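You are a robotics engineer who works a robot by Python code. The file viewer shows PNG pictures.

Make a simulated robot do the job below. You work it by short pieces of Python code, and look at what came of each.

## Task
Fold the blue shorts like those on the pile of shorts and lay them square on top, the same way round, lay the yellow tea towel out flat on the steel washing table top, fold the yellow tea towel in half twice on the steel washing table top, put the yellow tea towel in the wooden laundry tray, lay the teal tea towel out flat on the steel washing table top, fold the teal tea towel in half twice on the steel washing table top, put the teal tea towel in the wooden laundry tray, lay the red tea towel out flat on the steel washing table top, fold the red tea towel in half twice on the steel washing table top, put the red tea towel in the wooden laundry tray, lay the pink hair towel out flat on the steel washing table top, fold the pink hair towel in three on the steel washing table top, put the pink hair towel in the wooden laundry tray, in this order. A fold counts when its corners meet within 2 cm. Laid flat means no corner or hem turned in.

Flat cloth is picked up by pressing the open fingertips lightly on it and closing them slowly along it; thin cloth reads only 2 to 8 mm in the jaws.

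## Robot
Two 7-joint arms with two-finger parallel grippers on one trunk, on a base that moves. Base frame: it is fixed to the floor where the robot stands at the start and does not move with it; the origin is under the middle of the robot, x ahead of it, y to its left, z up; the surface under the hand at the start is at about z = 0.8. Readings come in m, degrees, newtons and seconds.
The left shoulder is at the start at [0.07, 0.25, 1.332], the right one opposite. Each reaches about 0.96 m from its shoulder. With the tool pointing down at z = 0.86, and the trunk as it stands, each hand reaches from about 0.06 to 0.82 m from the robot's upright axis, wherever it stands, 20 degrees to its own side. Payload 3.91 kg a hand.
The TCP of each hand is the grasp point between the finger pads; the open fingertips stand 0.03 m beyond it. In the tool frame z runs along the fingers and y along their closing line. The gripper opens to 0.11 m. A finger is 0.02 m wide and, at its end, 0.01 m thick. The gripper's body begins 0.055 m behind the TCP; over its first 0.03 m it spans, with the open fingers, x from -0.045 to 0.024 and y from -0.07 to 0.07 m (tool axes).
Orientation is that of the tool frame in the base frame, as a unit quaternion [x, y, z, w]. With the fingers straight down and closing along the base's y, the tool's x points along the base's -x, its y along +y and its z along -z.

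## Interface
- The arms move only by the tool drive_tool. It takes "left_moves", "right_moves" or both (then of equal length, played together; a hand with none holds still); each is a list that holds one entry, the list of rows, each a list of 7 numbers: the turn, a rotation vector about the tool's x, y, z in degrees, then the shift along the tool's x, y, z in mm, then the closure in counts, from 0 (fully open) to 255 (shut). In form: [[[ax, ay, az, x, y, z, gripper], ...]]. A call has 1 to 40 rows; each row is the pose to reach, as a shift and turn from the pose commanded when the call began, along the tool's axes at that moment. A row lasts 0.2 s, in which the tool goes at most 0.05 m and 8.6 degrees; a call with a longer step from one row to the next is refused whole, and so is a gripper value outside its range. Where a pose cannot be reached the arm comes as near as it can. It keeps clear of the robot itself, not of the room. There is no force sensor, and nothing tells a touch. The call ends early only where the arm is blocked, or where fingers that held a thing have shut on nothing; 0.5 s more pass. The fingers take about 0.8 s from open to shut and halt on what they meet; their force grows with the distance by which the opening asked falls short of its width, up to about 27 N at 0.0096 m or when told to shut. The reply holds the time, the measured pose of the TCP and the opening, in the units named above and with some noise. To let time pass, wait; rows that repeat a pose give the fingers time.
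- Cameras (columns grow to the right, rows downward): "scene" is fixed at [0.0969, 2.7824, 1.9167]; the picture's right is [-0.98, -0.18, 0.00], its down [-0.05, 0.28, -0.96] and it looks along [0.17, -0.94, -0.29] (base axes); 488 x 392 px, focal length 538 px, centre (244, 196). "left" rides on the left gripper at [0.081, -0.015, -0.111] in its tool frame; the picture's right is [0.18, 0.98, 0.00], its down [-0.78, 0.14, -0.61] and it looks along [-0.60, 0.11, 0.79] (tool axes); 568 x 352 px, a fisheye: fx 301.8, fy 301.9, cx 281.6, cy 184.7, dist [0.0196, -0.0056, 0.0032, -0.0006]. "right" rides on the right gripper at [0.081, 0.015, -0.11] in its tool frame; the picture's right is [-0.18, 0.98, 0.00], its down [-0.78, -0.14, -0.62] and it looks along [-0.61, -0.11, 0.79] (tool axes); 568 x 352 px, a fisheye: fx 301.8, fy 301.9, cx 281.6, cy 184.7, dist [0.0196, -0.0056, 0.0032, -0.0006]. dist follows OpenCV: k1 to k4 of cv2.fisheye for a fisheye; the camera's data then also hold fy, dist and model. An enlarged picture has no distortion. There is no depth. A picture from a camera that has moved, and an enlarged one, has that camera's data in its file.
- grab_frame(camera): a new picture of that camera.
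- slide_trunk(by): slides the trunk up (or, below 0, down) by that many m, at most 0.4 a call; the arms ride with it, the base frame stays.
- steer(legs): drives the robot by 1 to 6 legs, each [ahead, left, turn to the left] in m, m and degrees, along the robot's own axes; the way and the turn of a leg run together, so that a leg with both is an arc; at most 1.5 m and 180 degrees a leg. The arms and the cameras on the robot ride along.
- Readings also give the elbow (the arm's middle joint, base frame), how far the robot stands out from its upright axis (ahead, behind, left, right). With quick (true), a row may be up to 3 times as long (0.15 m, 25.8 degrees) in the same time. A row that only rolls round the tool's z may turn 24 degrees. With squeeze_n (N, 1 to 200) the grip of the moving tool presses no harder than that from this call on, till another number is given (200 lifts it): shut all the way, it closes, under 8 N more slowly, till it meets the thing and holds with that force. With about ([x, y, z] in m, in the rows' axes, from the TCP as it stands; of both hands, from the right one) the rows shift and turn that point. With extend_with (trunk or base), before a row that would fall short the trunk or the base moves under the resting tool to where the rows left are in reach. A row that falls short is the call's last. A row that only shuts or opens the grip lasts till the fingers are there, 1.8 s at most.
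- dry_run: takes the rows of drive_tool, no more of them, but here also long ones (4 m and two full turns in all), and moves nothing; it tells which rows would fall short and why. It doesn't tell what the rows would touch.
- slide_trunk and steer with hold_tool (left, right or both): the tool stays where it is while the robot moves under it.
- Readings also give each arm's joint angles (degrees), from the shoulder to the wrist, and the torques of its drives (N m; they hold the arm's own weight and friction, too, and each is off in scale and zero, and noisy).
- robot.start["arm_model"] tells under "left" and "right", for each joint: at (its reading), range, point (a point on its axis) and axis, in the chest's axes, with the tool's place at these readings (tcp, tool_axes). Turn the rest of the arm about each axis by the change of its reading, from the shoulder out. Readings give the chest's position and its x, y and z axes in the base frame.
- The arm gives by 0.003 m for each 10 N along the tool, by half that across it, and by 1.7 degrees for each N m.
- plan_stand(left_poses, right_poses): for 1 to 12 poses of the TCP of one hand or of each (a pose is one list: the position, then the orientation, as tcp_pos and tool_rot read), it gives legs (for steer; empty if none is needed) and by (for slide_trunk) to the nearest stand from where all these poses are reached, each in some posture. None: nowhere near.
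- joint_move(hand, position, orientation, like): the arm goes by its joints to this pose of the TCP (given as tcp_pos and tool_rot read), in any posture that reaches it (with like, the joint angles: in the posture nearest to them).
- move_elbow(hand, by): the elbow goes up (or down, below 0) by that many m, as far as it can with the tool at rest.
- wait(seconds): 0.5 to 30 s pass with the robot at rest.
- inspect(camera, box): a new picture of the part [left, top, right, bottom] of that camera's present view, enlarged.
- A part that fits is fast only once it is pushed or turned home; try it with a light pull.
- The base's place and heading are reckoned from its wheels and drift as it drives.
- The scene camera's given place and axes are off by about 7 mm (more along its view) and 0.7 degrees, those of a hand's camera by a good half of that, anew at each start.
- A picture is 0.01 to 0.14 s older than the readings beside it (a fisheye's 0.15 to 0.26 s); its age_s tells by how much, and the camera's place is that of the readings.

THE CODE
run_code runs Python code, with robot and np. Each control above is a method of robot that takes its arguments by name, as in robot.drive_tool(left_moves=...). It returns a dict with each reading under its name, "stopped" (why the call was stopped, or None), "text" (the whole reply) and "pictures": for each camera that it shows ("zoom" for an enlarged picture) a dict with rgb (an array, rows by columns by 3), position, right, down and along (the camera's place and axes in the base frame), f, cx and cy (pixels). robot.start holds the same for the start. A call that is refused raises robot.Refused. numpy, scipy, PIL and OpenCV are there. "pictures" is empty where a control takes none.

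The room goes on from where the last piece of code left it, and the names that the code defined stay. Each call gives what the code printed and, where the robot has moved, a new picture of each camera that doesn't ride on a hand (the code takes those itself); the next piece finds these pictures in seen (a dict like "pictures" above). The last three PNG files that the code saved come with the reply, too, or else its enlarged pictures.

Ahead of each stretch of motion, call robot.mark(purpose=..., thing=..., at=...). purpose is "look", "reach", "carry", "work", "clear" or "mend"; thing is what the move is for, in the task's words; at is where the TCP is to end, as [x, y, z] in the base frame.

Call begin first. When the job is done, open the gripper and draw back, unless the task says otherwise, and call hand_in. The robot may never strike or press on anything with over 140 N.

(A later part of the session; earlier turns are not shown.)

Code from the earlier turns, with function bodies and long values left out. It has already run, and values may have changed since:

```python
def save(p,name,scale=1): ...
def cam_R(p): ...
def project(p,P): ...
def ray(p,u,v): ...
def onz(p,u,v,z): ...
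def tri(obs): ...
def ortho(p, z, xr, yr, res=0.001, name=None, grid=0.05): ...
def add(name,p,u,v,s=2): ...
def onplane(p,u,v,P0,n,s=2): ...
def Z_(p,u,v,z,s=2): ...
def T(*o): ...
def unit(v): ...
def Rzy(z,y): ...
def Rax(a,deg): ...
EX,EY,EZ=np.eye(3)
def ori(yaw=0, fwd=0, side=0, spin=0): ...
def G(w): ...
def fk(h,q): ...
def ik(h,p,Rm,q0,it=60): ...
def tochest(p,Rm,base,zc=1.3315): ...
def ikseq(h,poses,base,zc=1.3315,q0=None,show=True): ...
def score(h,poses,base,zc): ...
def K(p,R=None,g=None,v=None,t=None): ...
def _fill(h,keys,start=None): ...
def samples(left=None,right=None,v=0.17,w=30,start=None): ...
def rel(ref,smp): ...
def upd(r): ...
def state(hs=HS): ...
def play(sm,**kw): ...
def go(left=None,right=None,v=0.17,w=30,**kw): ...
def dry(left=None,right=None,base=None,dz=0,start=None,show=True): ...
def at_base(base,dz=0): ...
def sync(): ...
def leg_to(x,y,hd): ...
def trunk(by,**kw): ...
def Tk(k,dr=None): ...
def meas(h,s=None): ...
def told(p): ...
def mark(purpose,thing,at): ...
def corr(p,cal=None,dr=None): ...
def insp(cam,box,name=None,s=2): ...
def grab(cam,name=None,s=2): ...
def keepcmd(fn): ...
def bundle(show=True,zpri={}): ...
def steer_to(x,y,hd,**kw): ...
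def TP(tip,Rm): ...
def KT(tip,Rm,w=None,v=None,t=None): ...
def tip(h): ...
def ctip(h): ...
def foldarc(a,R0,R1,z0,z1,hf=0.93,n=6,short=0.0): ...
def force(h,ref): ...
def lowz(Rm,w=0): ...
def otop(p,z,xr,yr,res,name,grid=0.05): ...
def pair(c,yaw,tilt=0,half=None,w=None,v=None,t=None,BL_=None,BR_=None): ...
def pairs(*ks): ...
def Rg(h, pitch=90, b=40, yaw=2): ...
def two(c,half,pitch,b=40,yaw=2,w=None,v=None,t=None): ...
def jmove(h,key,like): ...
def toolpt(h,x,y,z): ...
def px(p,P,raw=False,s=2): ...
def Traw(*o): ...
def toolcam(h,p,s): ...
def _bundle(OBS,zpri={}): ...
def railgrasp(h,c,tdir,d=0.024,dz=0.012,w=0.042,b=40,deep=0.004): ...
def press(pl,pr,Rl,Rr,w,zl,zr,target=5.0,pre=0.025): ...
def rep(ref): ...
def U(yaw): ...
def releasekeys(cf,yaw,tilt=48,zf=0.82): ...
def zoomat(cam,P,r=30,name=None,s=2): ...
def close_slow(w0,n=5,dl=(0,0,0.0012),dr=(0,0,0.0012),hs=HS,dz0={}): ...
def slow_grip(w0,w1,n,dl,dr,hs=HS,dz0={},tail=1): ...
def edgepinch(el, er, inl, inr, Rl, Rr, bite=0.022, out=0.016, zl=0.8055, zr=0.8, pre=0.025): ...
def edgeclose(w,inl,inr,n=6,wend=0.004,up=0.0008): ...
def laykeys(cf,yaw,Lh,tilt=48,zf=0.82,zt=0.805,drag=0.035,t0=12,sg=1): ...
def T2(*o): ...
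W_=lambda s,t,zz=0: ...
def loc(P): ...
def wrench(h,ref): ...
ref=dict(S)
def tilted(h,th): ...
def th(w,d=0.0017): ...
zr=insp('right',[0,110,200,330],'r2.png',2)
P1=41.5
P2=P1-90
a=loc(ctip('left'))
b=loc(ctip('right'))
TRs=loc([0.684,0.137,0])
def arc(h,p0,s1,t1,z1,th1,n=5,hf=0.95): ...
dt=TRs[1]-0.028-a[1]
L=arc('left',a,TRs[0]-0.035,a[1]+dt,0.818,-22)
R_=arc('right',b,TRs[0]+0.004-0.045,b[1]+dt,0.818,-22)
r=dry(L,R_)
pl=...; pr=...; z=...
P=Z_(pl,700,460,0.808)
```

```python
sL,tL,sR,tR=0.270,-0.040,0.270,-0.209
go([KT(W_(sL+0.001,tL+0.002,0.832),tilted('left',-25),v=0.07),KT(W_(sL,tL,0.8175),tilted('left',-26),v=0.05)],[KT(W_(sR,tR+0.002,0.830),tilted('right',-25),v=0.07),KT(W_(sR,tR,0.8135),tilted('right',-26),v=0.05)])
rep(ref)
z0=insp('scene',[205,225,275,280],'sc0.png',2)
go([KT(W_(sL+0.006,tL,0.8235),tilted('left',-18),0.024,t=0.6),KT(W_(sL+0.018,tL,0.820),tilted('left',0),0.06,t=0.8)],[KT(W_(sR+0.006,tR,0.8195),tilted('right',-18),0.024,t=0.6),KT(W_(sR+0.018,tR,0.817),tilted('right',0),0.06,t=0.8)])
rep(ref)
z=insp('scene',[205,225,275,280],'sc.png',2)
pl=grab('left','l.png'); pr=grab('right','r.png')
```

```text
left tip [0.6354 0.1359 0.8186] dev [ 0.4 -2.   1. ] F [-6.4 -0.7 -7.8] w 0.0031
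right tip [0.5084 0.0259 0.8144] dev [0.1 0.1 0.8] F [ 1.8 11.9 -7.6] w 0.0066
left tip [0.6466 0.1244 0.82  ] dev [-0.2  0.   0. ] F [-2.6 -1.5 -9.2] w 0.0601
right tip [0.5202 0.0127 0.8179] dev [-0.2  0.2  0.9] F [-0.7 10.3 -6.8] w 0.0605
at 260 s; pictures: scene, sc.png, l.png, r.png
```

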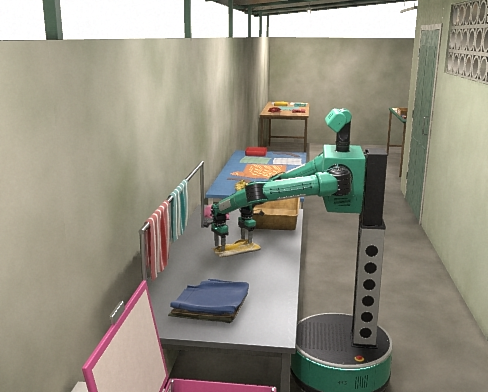

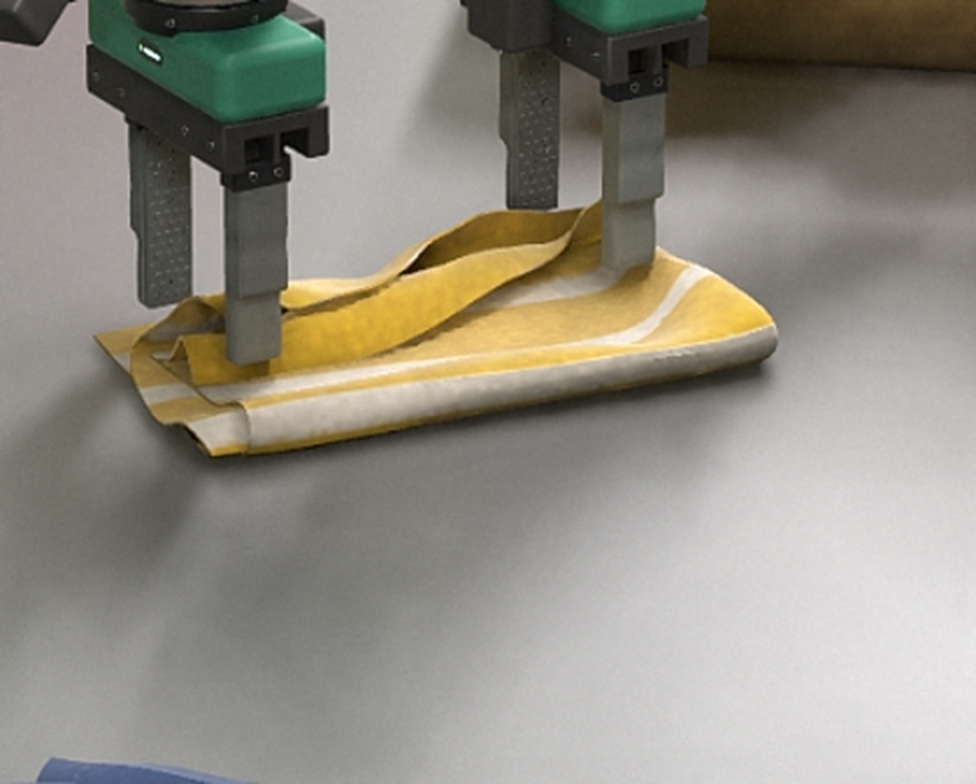

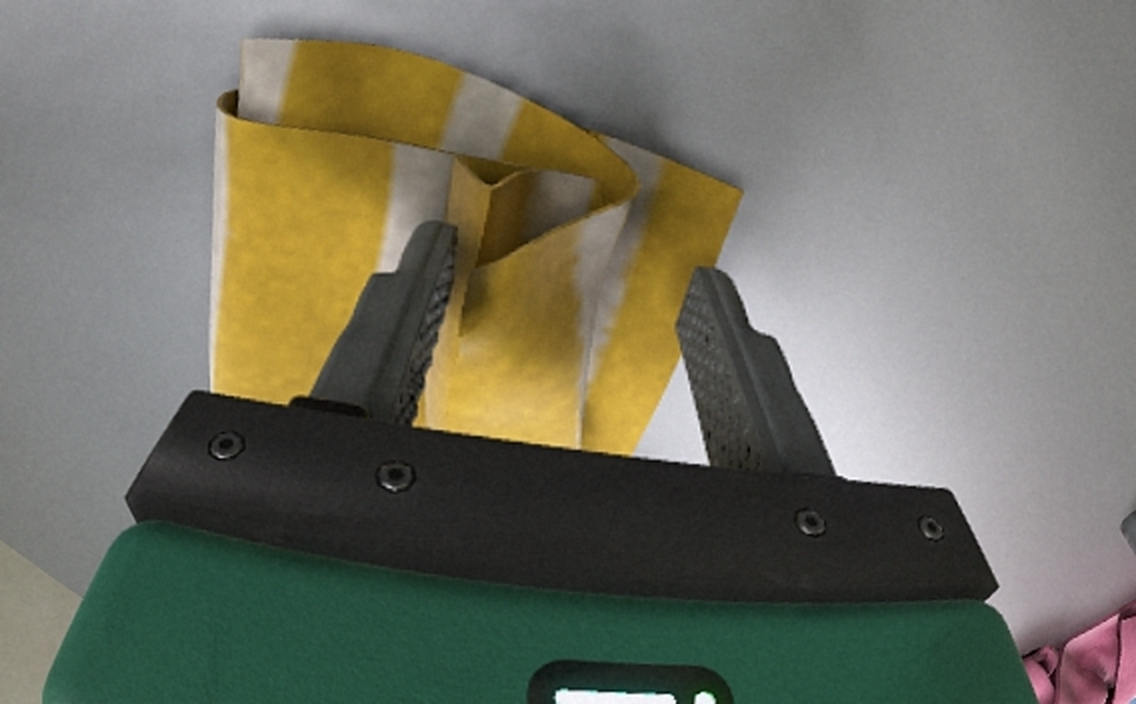

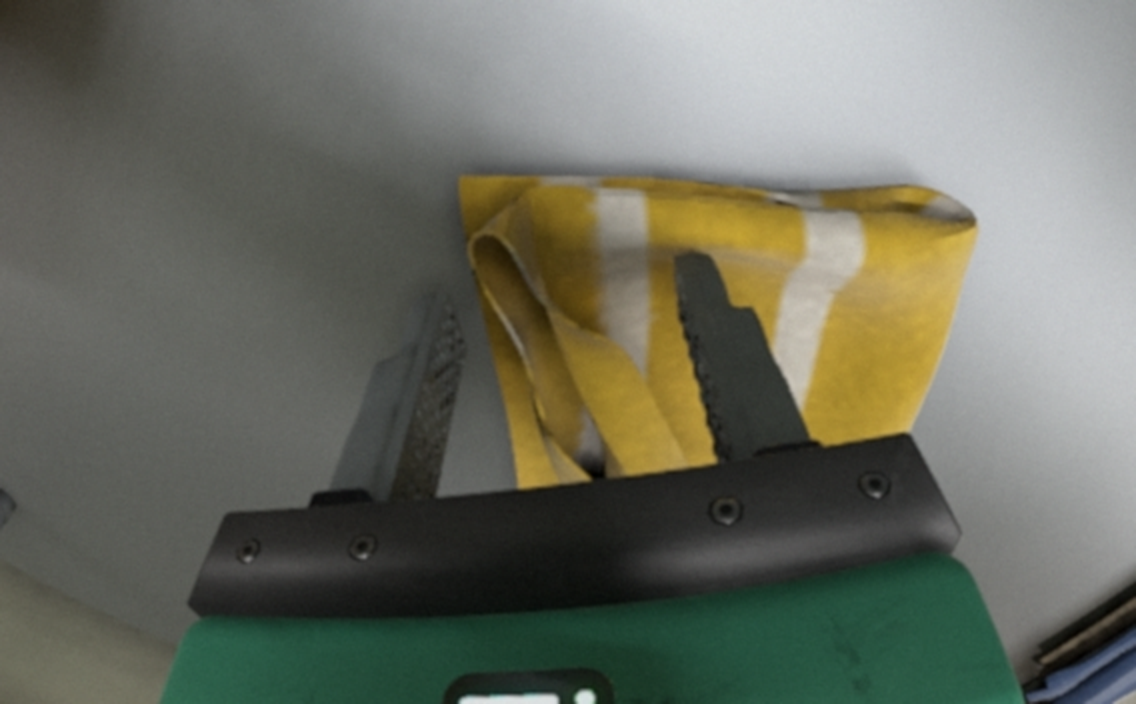

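```python
zl=insp('left',[200,50,340,190],'l2.png',2)
zr=insp('right',[210,80,380,250],'r2.png',2)
z2=insp('scene',[210,240,236,260],'sc.png',2)
```

```text
at 260 s; pictures: l2.png, r2.png, sc.png
```

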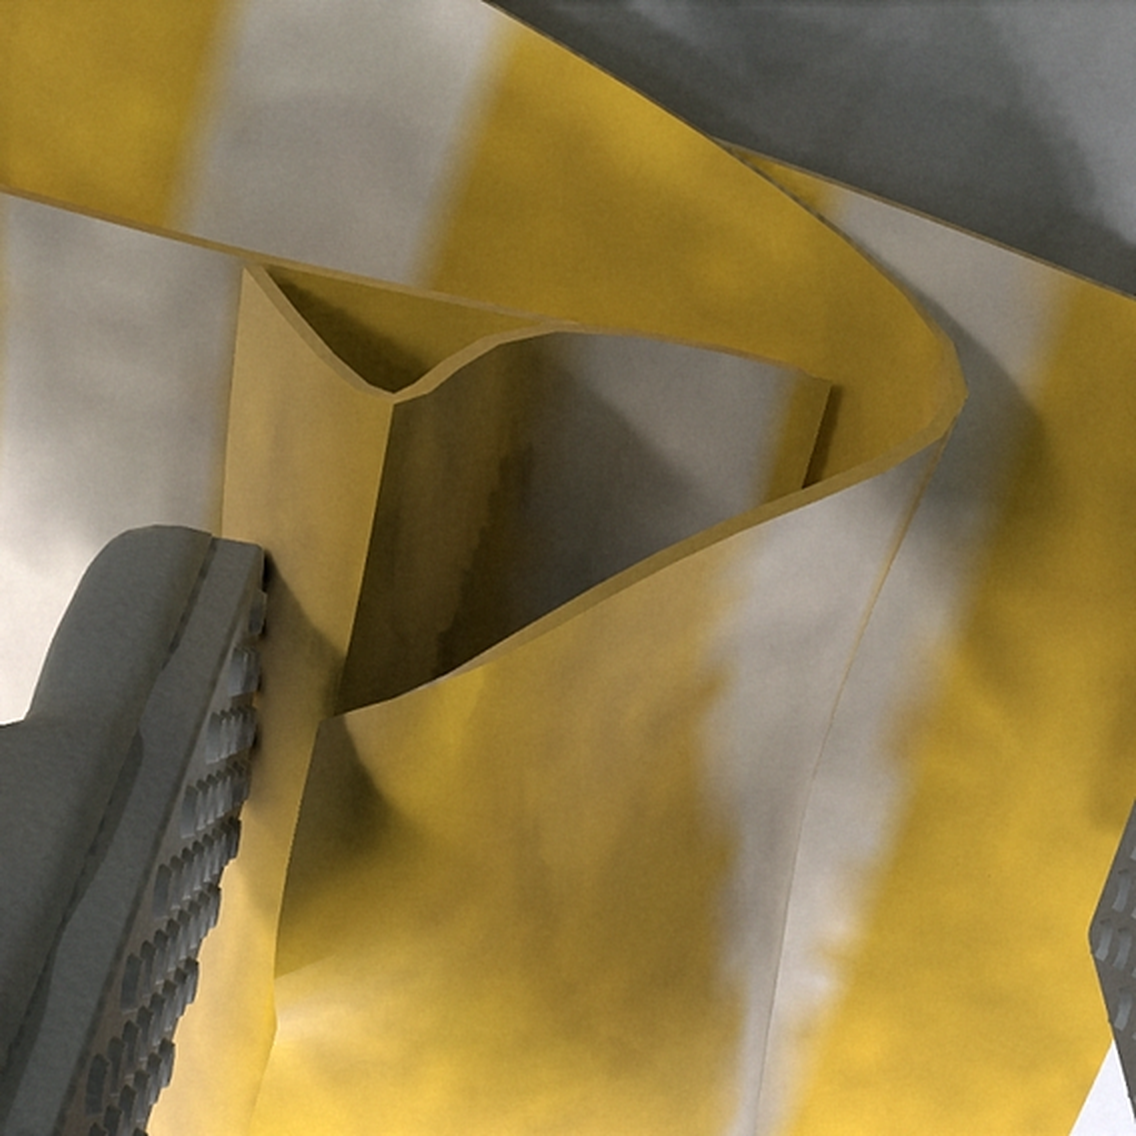

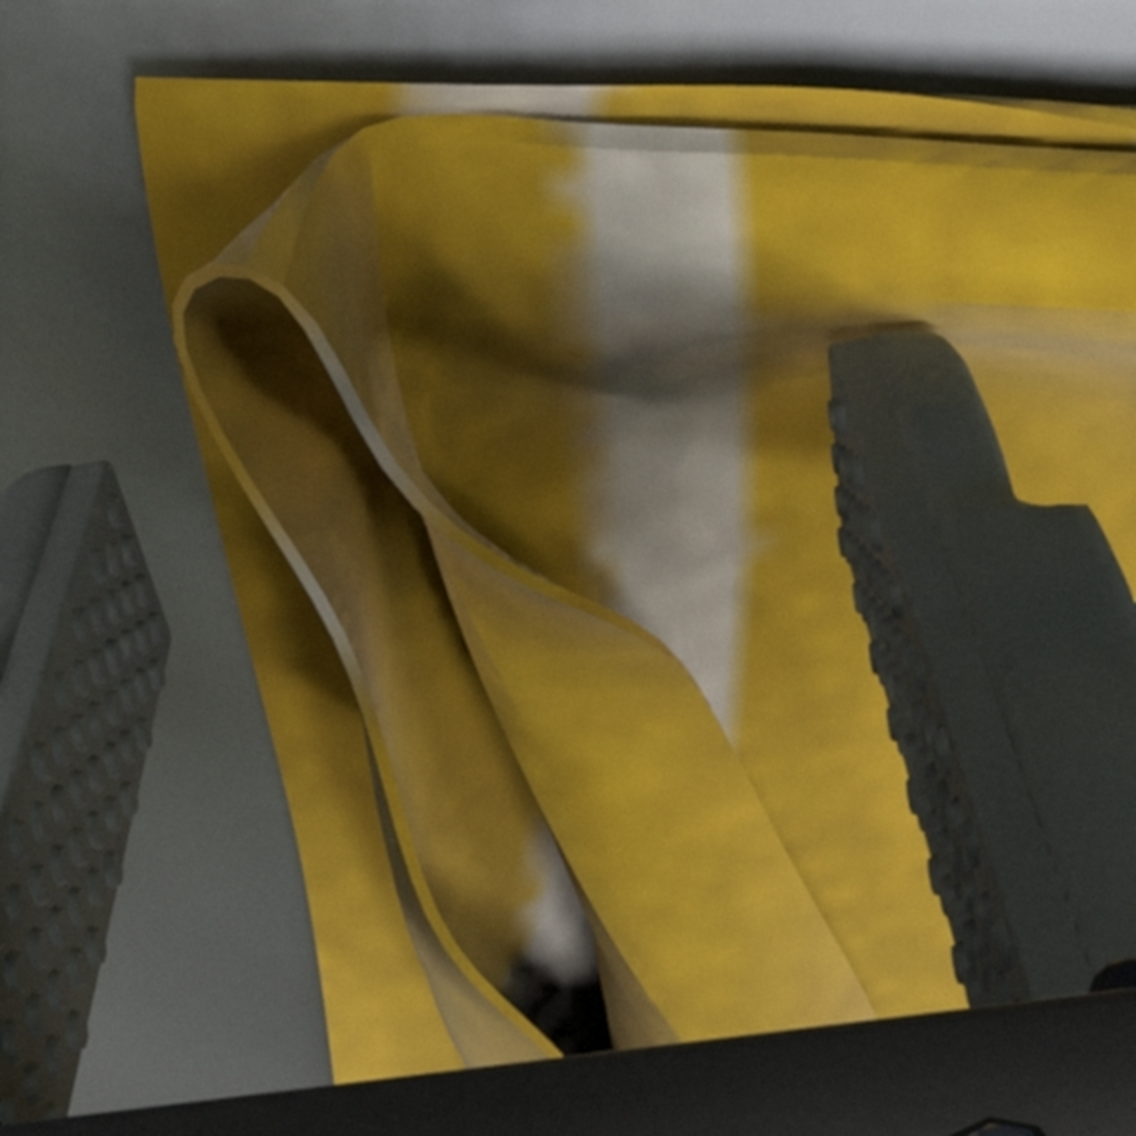

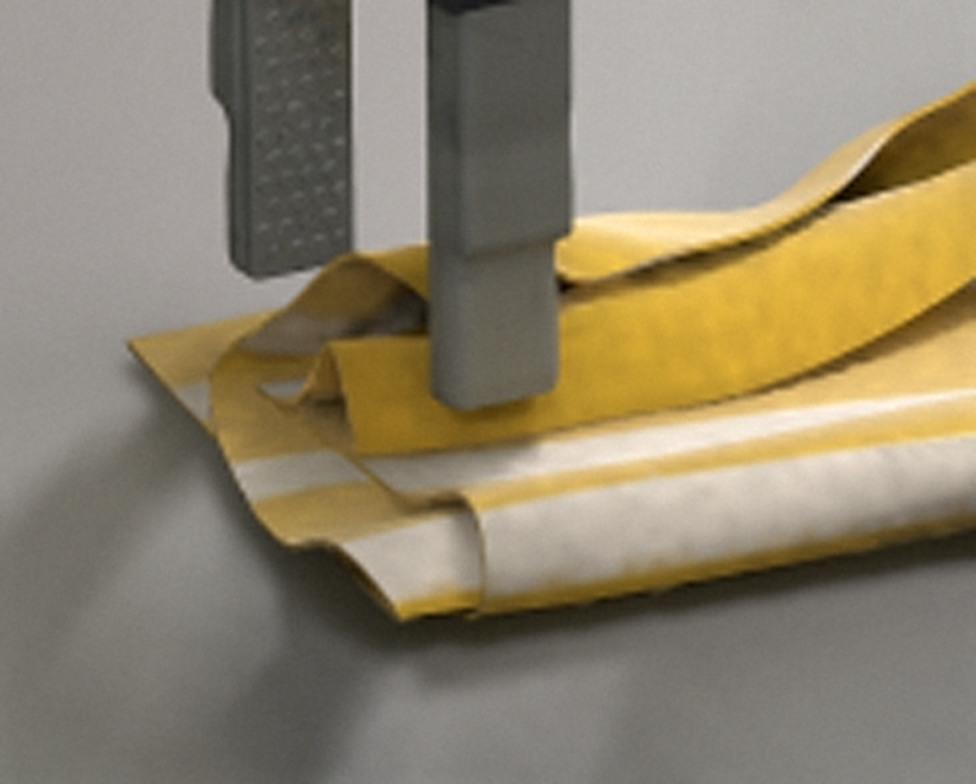

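```python
pts=dict(Bcrest=((395,402),(330,345)),Bcorner=((245,265),(355,455)),Bhinge=((830,382),(258,390)),Bvalley=((560,328),(297,407)),Thinge=((965,400),(212,395)),Ttop=((330,715),(355,255)))
for n,(a,b) in pts.items():
    P,er=T((zl,*a),(z2,*b)); print(n,loc(P),er, ' ray z=.812',loc(Z_(zl,*a,0.812)))
P,er=T((pl,743,191),(z2,127,345)); print('TR',loc(P),er)
P,er=T((pl,217,105),(z2,482,520)); print('Bfold',loc(P),er)
P,er=T((pl,243,40),(z2,400,615)); print('Tfold',loc(P),er)
print(loc(tip('left')),loc(tip('right')))
print('foldR',loc(Z_(zr,135,77,0.805)), 'ccorner',[loc(Z_(zr,215,278,zz)) for zz in (0.82,0.83,0.84)],'cbase',loc(Z_(zr,380,125,0.812)))
print('fold near',loc(Z_(pr,977,222,0.815)))
```

```text
Bcrest [ 0.2657 -0.0135  0.8292] [0.0037, 0.0037]  ray z=.812 [ 0.2634 -0.024   0.812 ]
Bcorner [ 0.2547 -0.0122  0.8137] [0.0041, 0.0041]  ray z=.812 [ 0.253  -0.0168  0.812 ]
Bhinge [ 0.2929 -0.0146  0.811 ] [0.0034, 0.0034]  ray z=.812 [ 0.2916 -0.0176  0.812 ]
Bvalley [ 0.2748 -0.0124  0.815 ] [0.0039, 0.0039]  ray z=.812 [ 0.2735 -0.0172  0.812 ]
Thinge [ 0.3034 -0.0138  0.8071] [0.0053, 0.0053]  ray z=.812 [ 0.3007 -0.0173  0.812 ]
Ttop [ 0.2657 -0.0215  0.8461] [0.007, 0.007]  ray z=.812 [ 0.261 -0.048  0.812]
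TR [ 0.3304 -0.0104  0.8067] [0.0035, 0.0035]
Bfold [ 0.1957 -0.0012  0.8251] [0.0031, 0.0031]
Tfold [0.1962 0.0133 0.8114] [0.0038, 0.0038]
[ 0.2877 -0.0401  0.82  ] [ 0.2876 -0.2088  0.8179]
foldR [ 0.3106 -0.2456  0.805 ] ccorner [array([ 0.3053, -0.2336,  0.82  ]), array([ 0.303 , -0.2381,  0.83  ]), array([ 0.3007, -0.2425,  0.84  ])] cbase [ 0.2907 -0.2406  0.812 ]
fold near [ 0.1615 -0.2168  0.815 ]
at 260 s; pictures: none, as the robot has not moved
```

```python
mark('mend','yellow tea towel',W_(0.298,-0.038,0.856))
R0=tilted('left',0)
def fk2(s0,s1,t,zz,v=None,tt=None,R=None): return KT(W_((s0+s1)/2,t,zz),R0 if R is None else R,s1-s0,v,tt)
go([fk2(0.268,0.317,-0.039,0.8215,tt=0.4),fk2(0.283,0.313,-0.038,0.826,tt=0.6)],None)
zl=insp('left',[210,50,360,200],'l2.png',2)
z2=insp('scene',[208,238,234,258],'sc.png',2)
```

```text
at 262 s; pictures: scene, l2.png, sc.png
```

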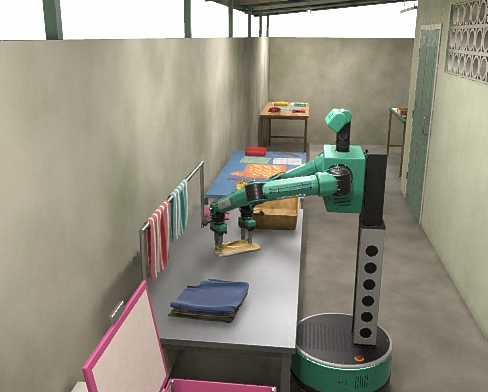

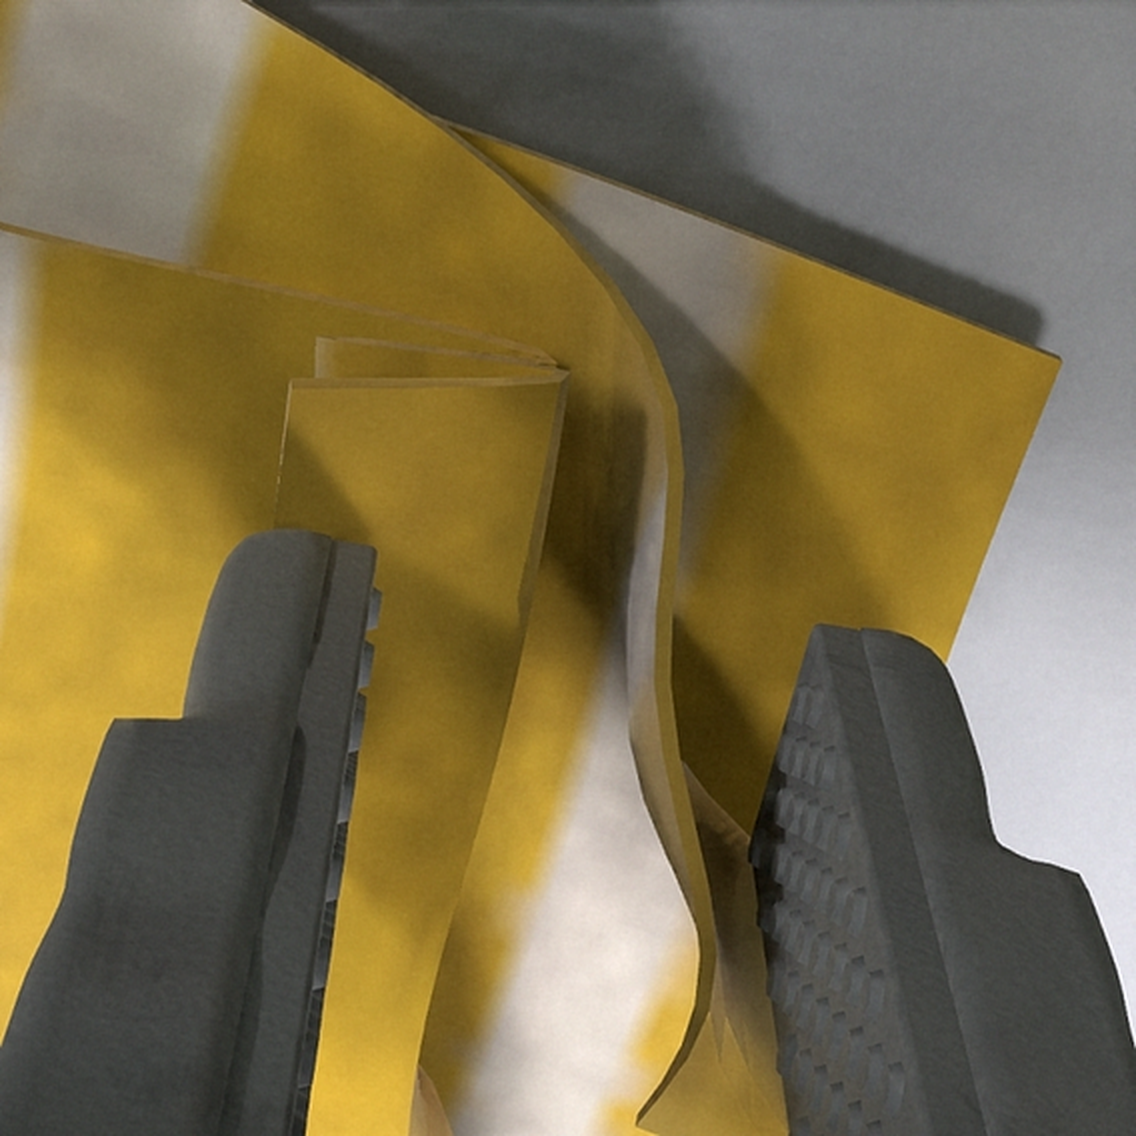

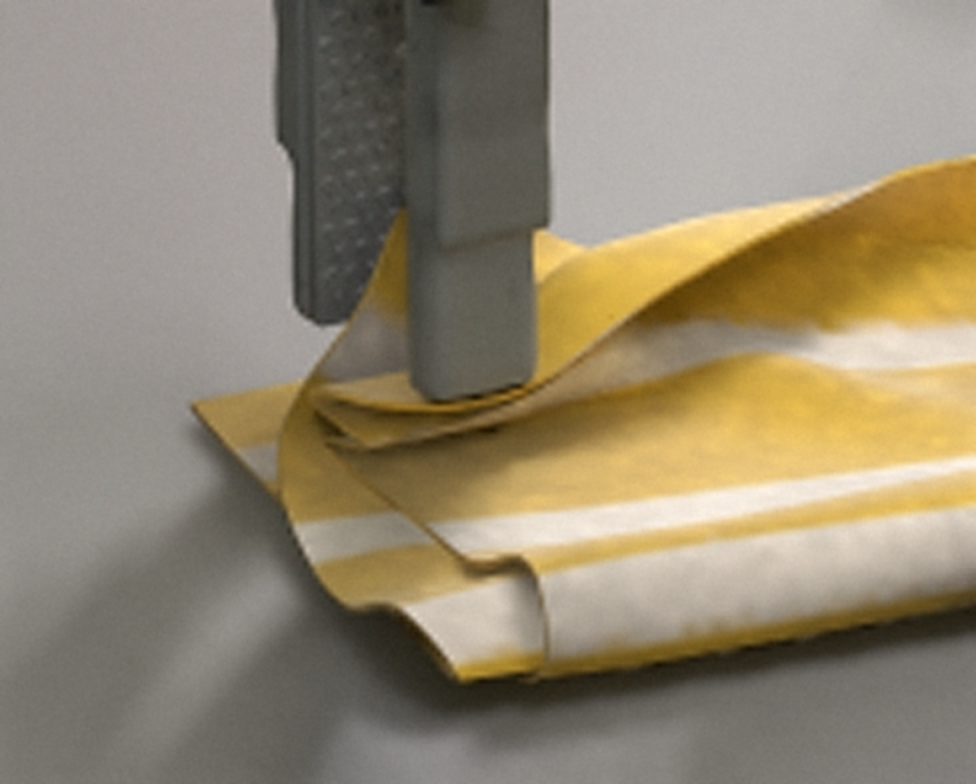

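```python
go([fk2(0.280,0.313,-0.038,0.834,tt=0.4),fk2(0.262,0.313,-0.038,0.836,tt=0.5)],None)
zl=insp('left',[210,50,360,220],'l2.png',2)
z2=insp('scene',[208,238,234,258],'sc.png',2)
```

```text
at 263 s; pictures: scene, l2.png, sc.png
```

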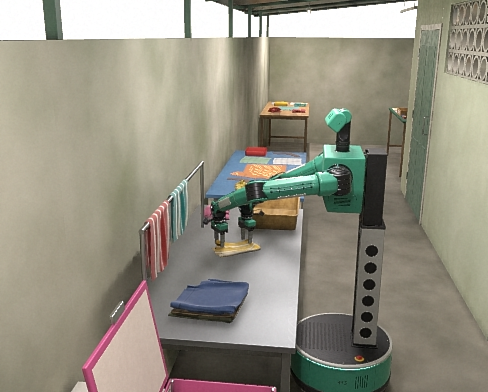

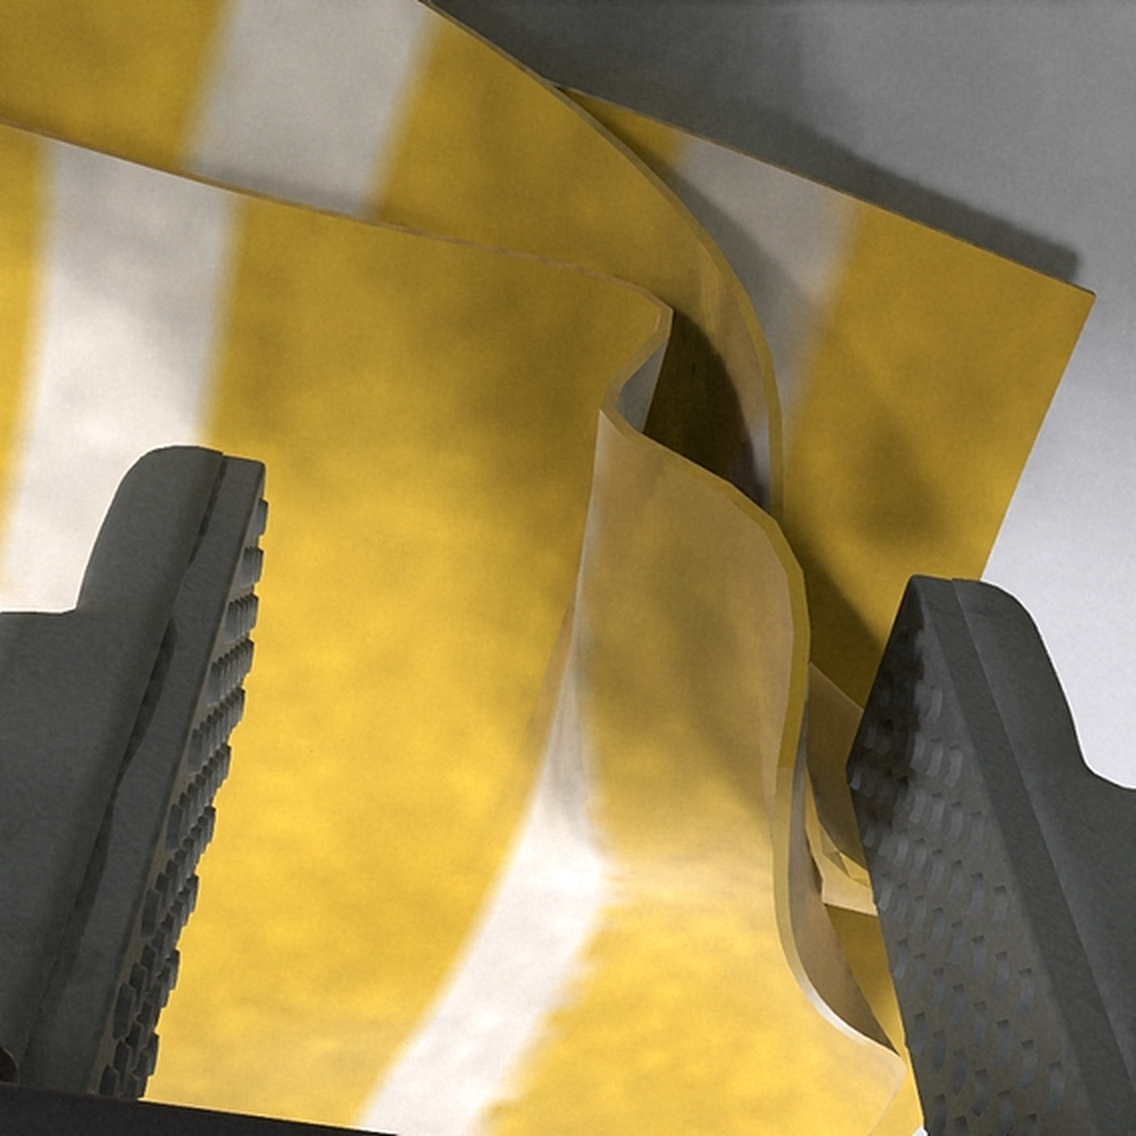

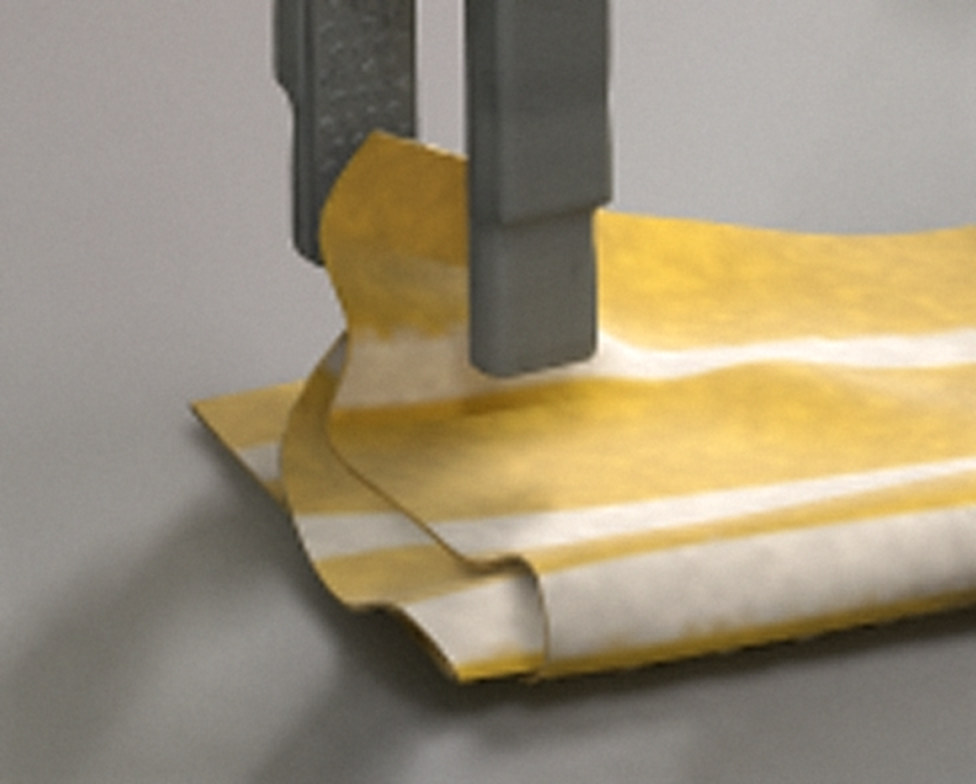

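```python
P,er=T((zl,783,770),(z2,376,133)); print('Bcorner',loc(P),er)
go([KT(W_(0.300,-0.038,0.8345),R0,0.016,t=0.8),KT(W_(0.304,-0.038,0.834),R0,0.0,t=0.6)],None)
rep(ref)
zl=insp('left',[210,50,360,220],'l2.png',2)
z2=insp('scene',[208,238,234,258],'sc.png',2)
```

```text
Bcorner [ 0.3014 -0.0303  0.8634] [0.0031, 0.0031]
left tip [0.6578 0.1147 0.8337] dev [-1.1  1.  -0.3] F [-2.6 -1.7 -9.4] w 0.0027
right tip [0.5202 0.0126 0.8179] dev [-0.2  0.1  0.9] F [-0.3 10.2 -6.9] w 0.0605
at 266 s; pictures: scene, l2.png, sc.png
```

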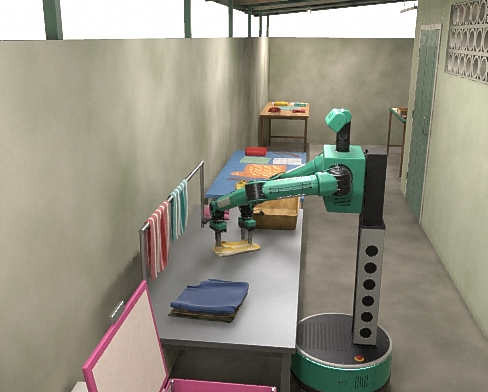

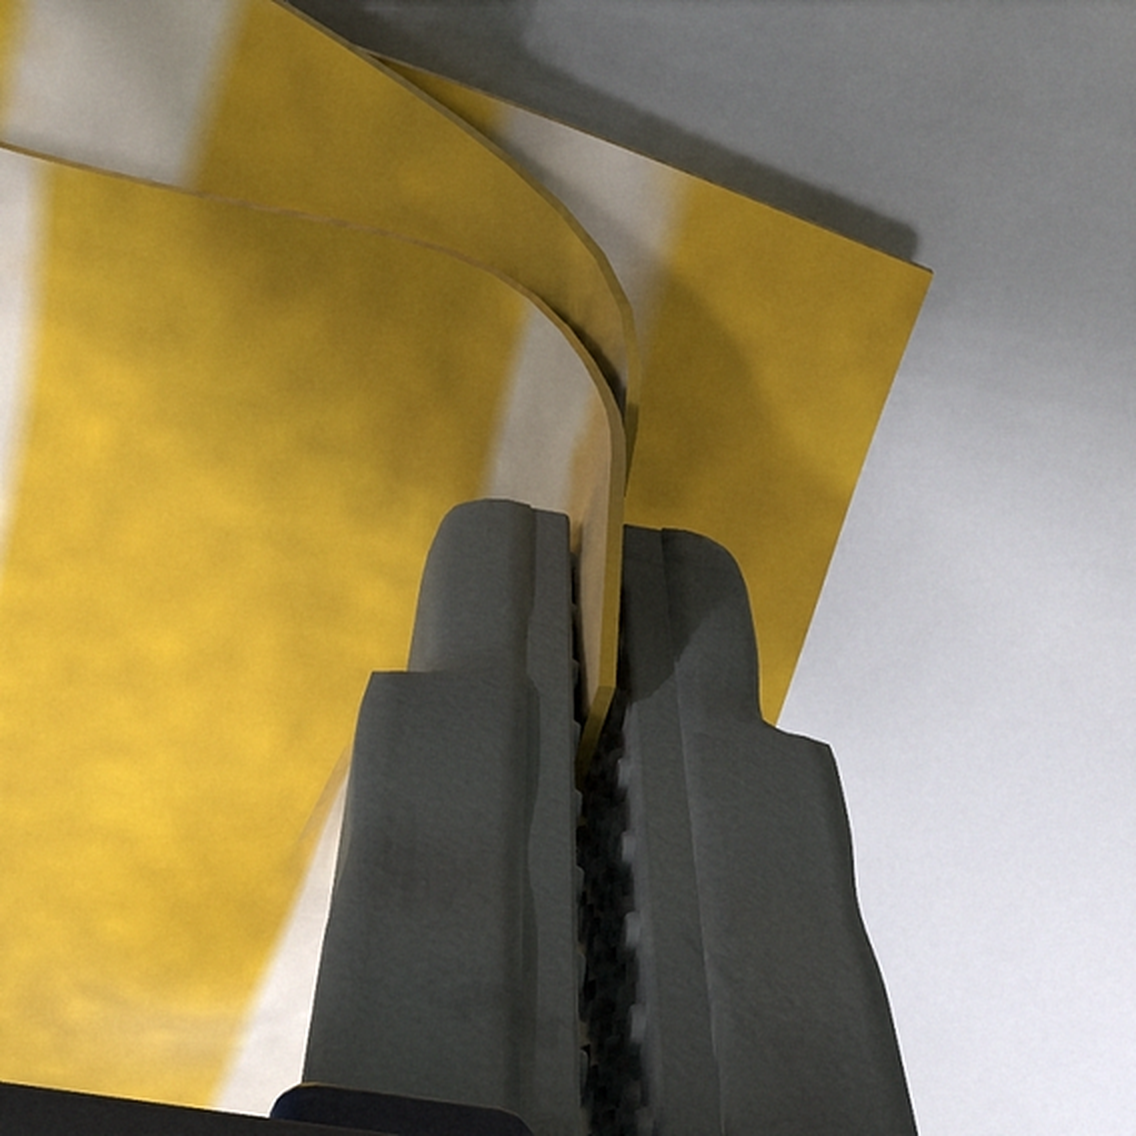

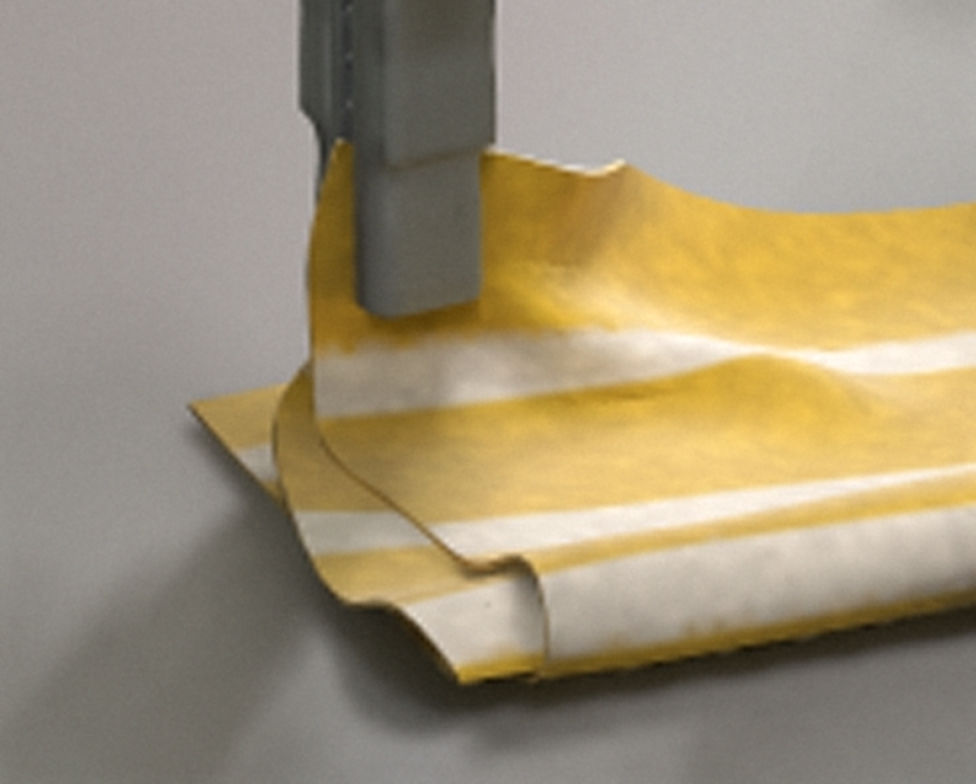

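```python
zr=insp('right',[210,80,380,250],'r2.png',2)
z=insp('scene',[205,225,275,280],'sc.png',2)
```

```text
at 266 s; pictures: r2.png, sc.png
```

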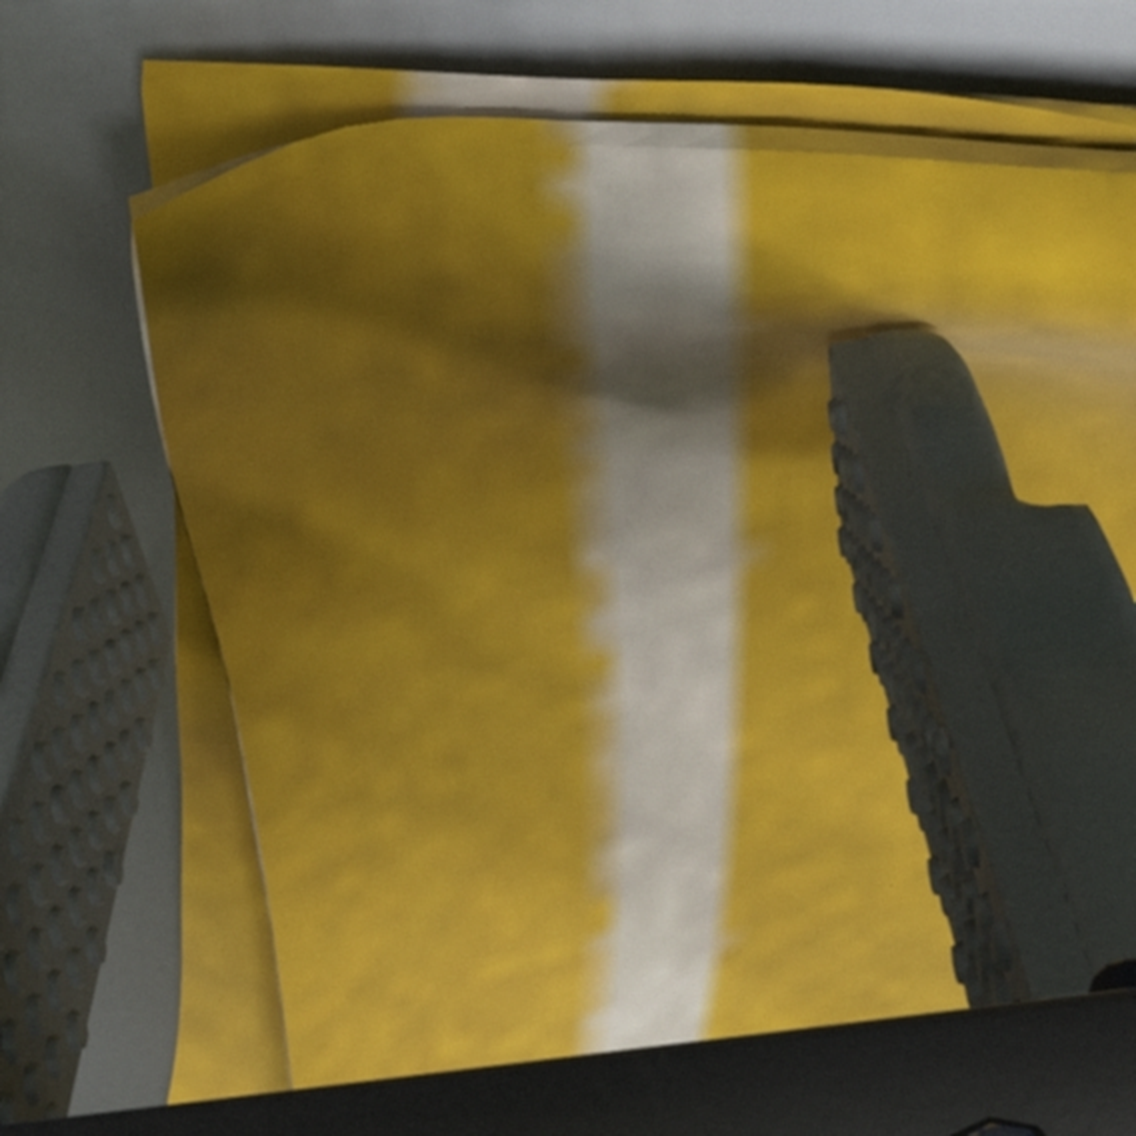

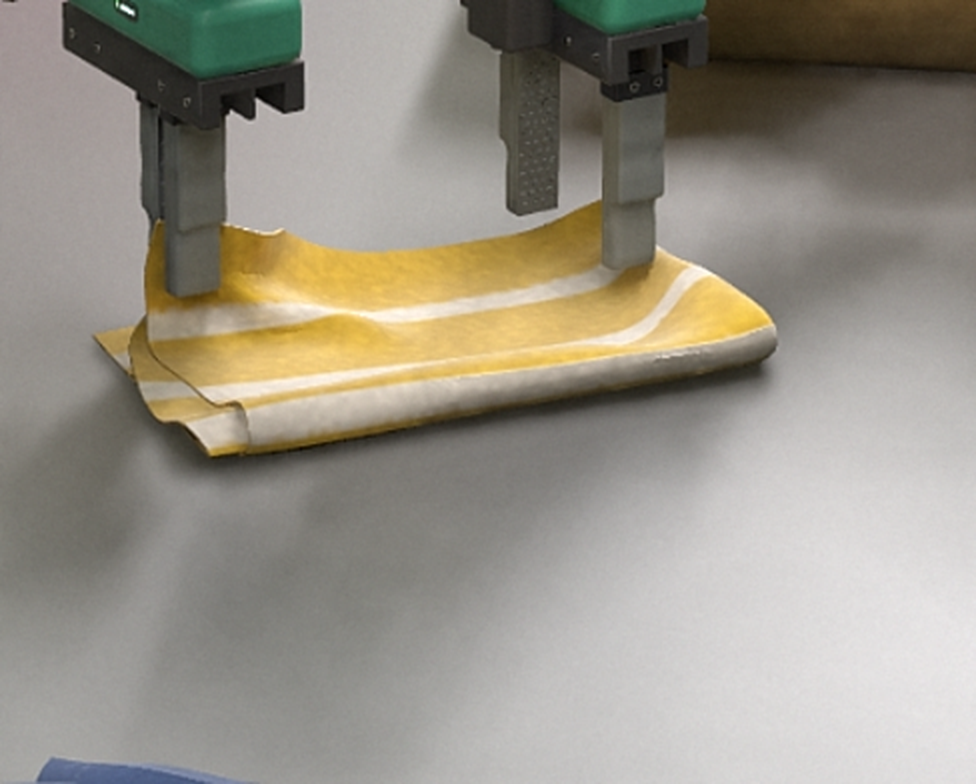

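```python
c0=Z_(zr,150,370,0.80); c1=Z_(zr,150,370,0.85); c2=Z_(zr,290,1090,0.80)
nrm=np.cross(c1-c0,c2-c0); nrm/=np.linalg.norm(nrm)
for pp in [(600,201),(570,215),(530,230),(470,245)]:
    print(loc(onplane(z,*pp,c0,nrm)))
print(loc(tip('right')))
```

```text
[ 0.3118 -0.23    0.8232]
[ 0.3141 -0.2171  0.8191]
[ 0.3169 -0.1997  0.8154]
[ 0.3202 -0.1734  0.8134]
[ 0.2877 -0.2089  0.8179]
at 266 s; pictures: none, as the robot has not moved
```

```python
RR0=tilted('right',0)
mark('mend','yellow tea towel',W_(0.186,-0.203,0.834))
go(None,[KT(W_(0.278,-0.208,0.84),RR0,0.05,v=0.08),KT(W_(0.20,-0.204,0.842),RR0,0.004),KT(W_(0.187,-0.203,0.825),RR0,0.0,v=0.08),KT(W_(0.187,-0.203,0.8035),RR0,v=0.05)])
go([KT(W_(0.284,-0.039,0.873),tilted('left',-8),v=0.09),KT(W_(0.245,-0.041,0.903),tilted('left',-16),v=0.09),KT(W_(0.203,-0.042,0.908),tilted('left',-22),v=0.09)],None)
rep(ref)
z=insp('scene',[205,225,275,280],'sc.png',2)
pl=grab('left','l.png'); pr=grab('right','r.png')
```

```text
left tip [0.5888 0.1861 0.9078] dev [-0.2 -0.5 -0.2] F [-7.7 -0.5 -6.5] w 0.0027
right tip [0.4575 0.0929 0.8045] dev [-0.4  1.   1. ] F [-0.9  7.1 -4.1] w 0.0
at 271 s; pictures: scene, sc.png, l.png, r.png
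```

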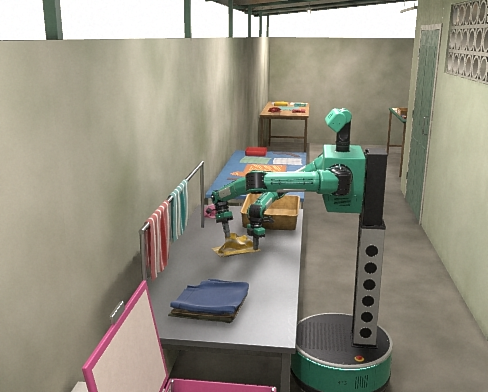

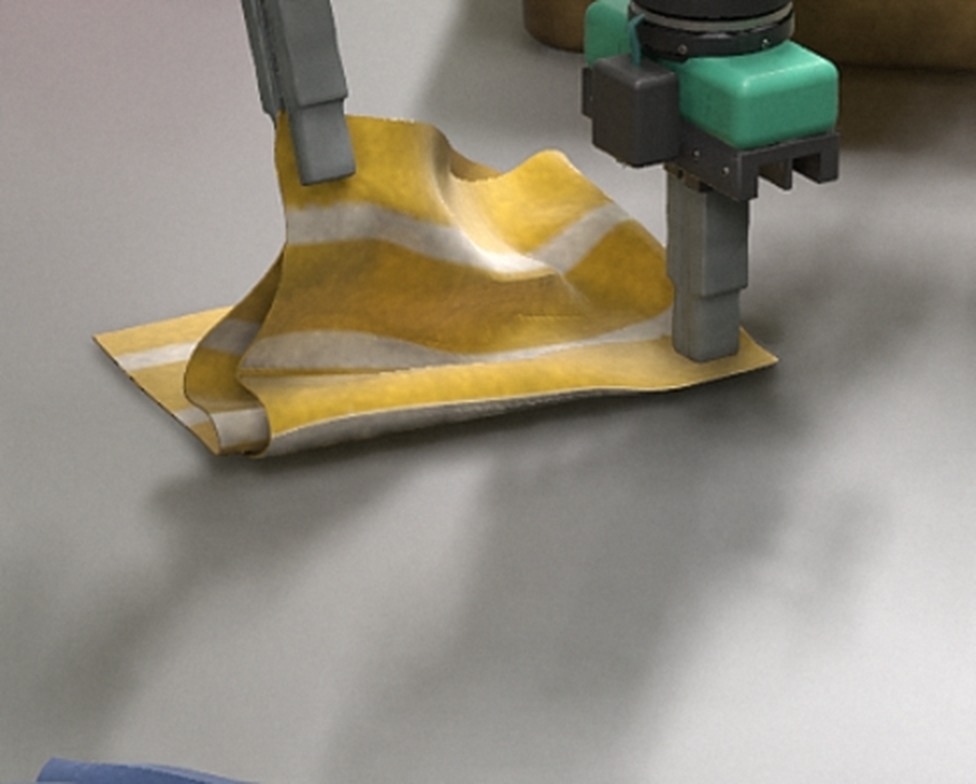

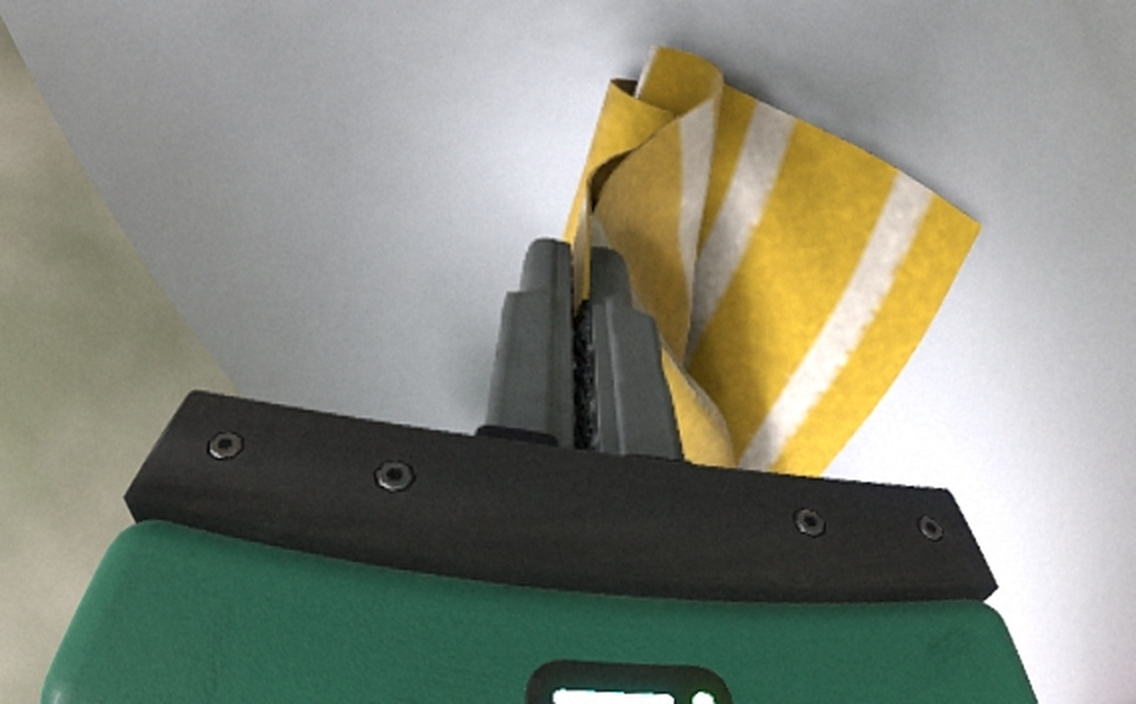

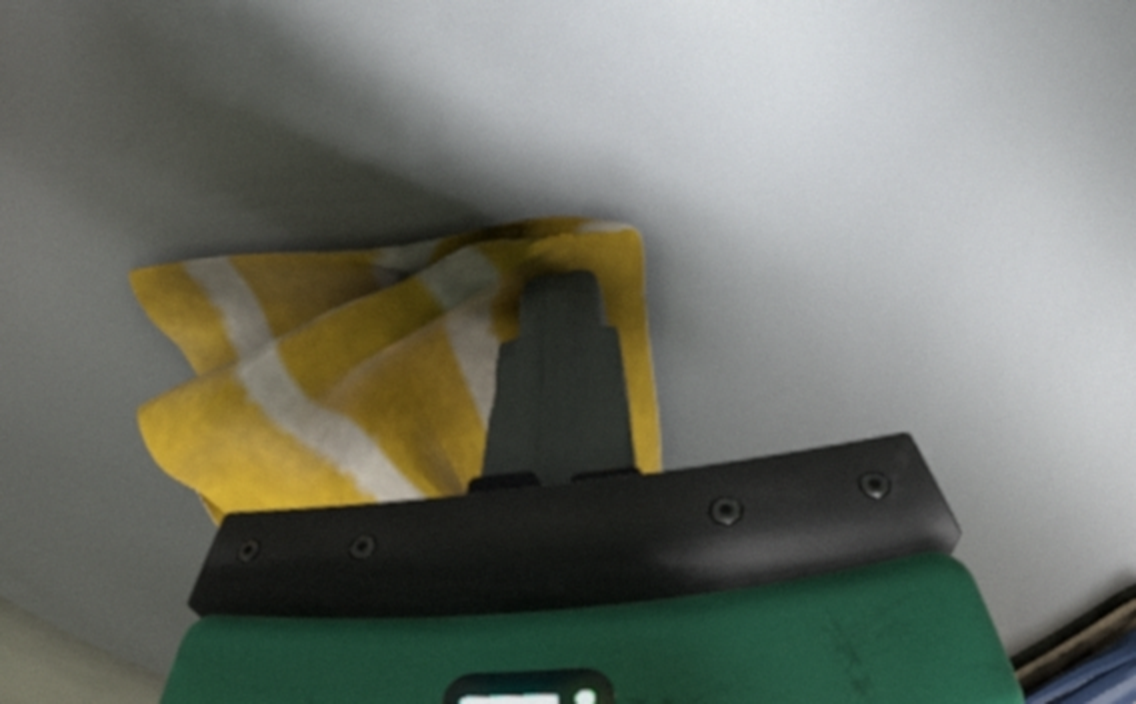

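```python
go([KT(W_(0.192,-0.047,0.928),tilted('left',-14),v=0.06),KT(W_(0.165,-0.051,0.936),tilted('left',-10),v=0.06)],None)
rep(ref)
z=insp('scene',[205,225,275,280],'sc.png',2)
pl=grab('left','l.png'); pr=grab('right','r.png')
```

```text
left tip [0.5559 0.209  0.9364] dev [-1.1 -0.1  0.4] F [-6.2  1.  -4.2] w 0.0027
right tip [0.4574 0.0934 0.8044] dev [-0.5  1.5  0.9] F [-1.4  6.8 -3.9] w 0.0
at 272 s; pictures: scene, sc.png, l.png, r.png
```

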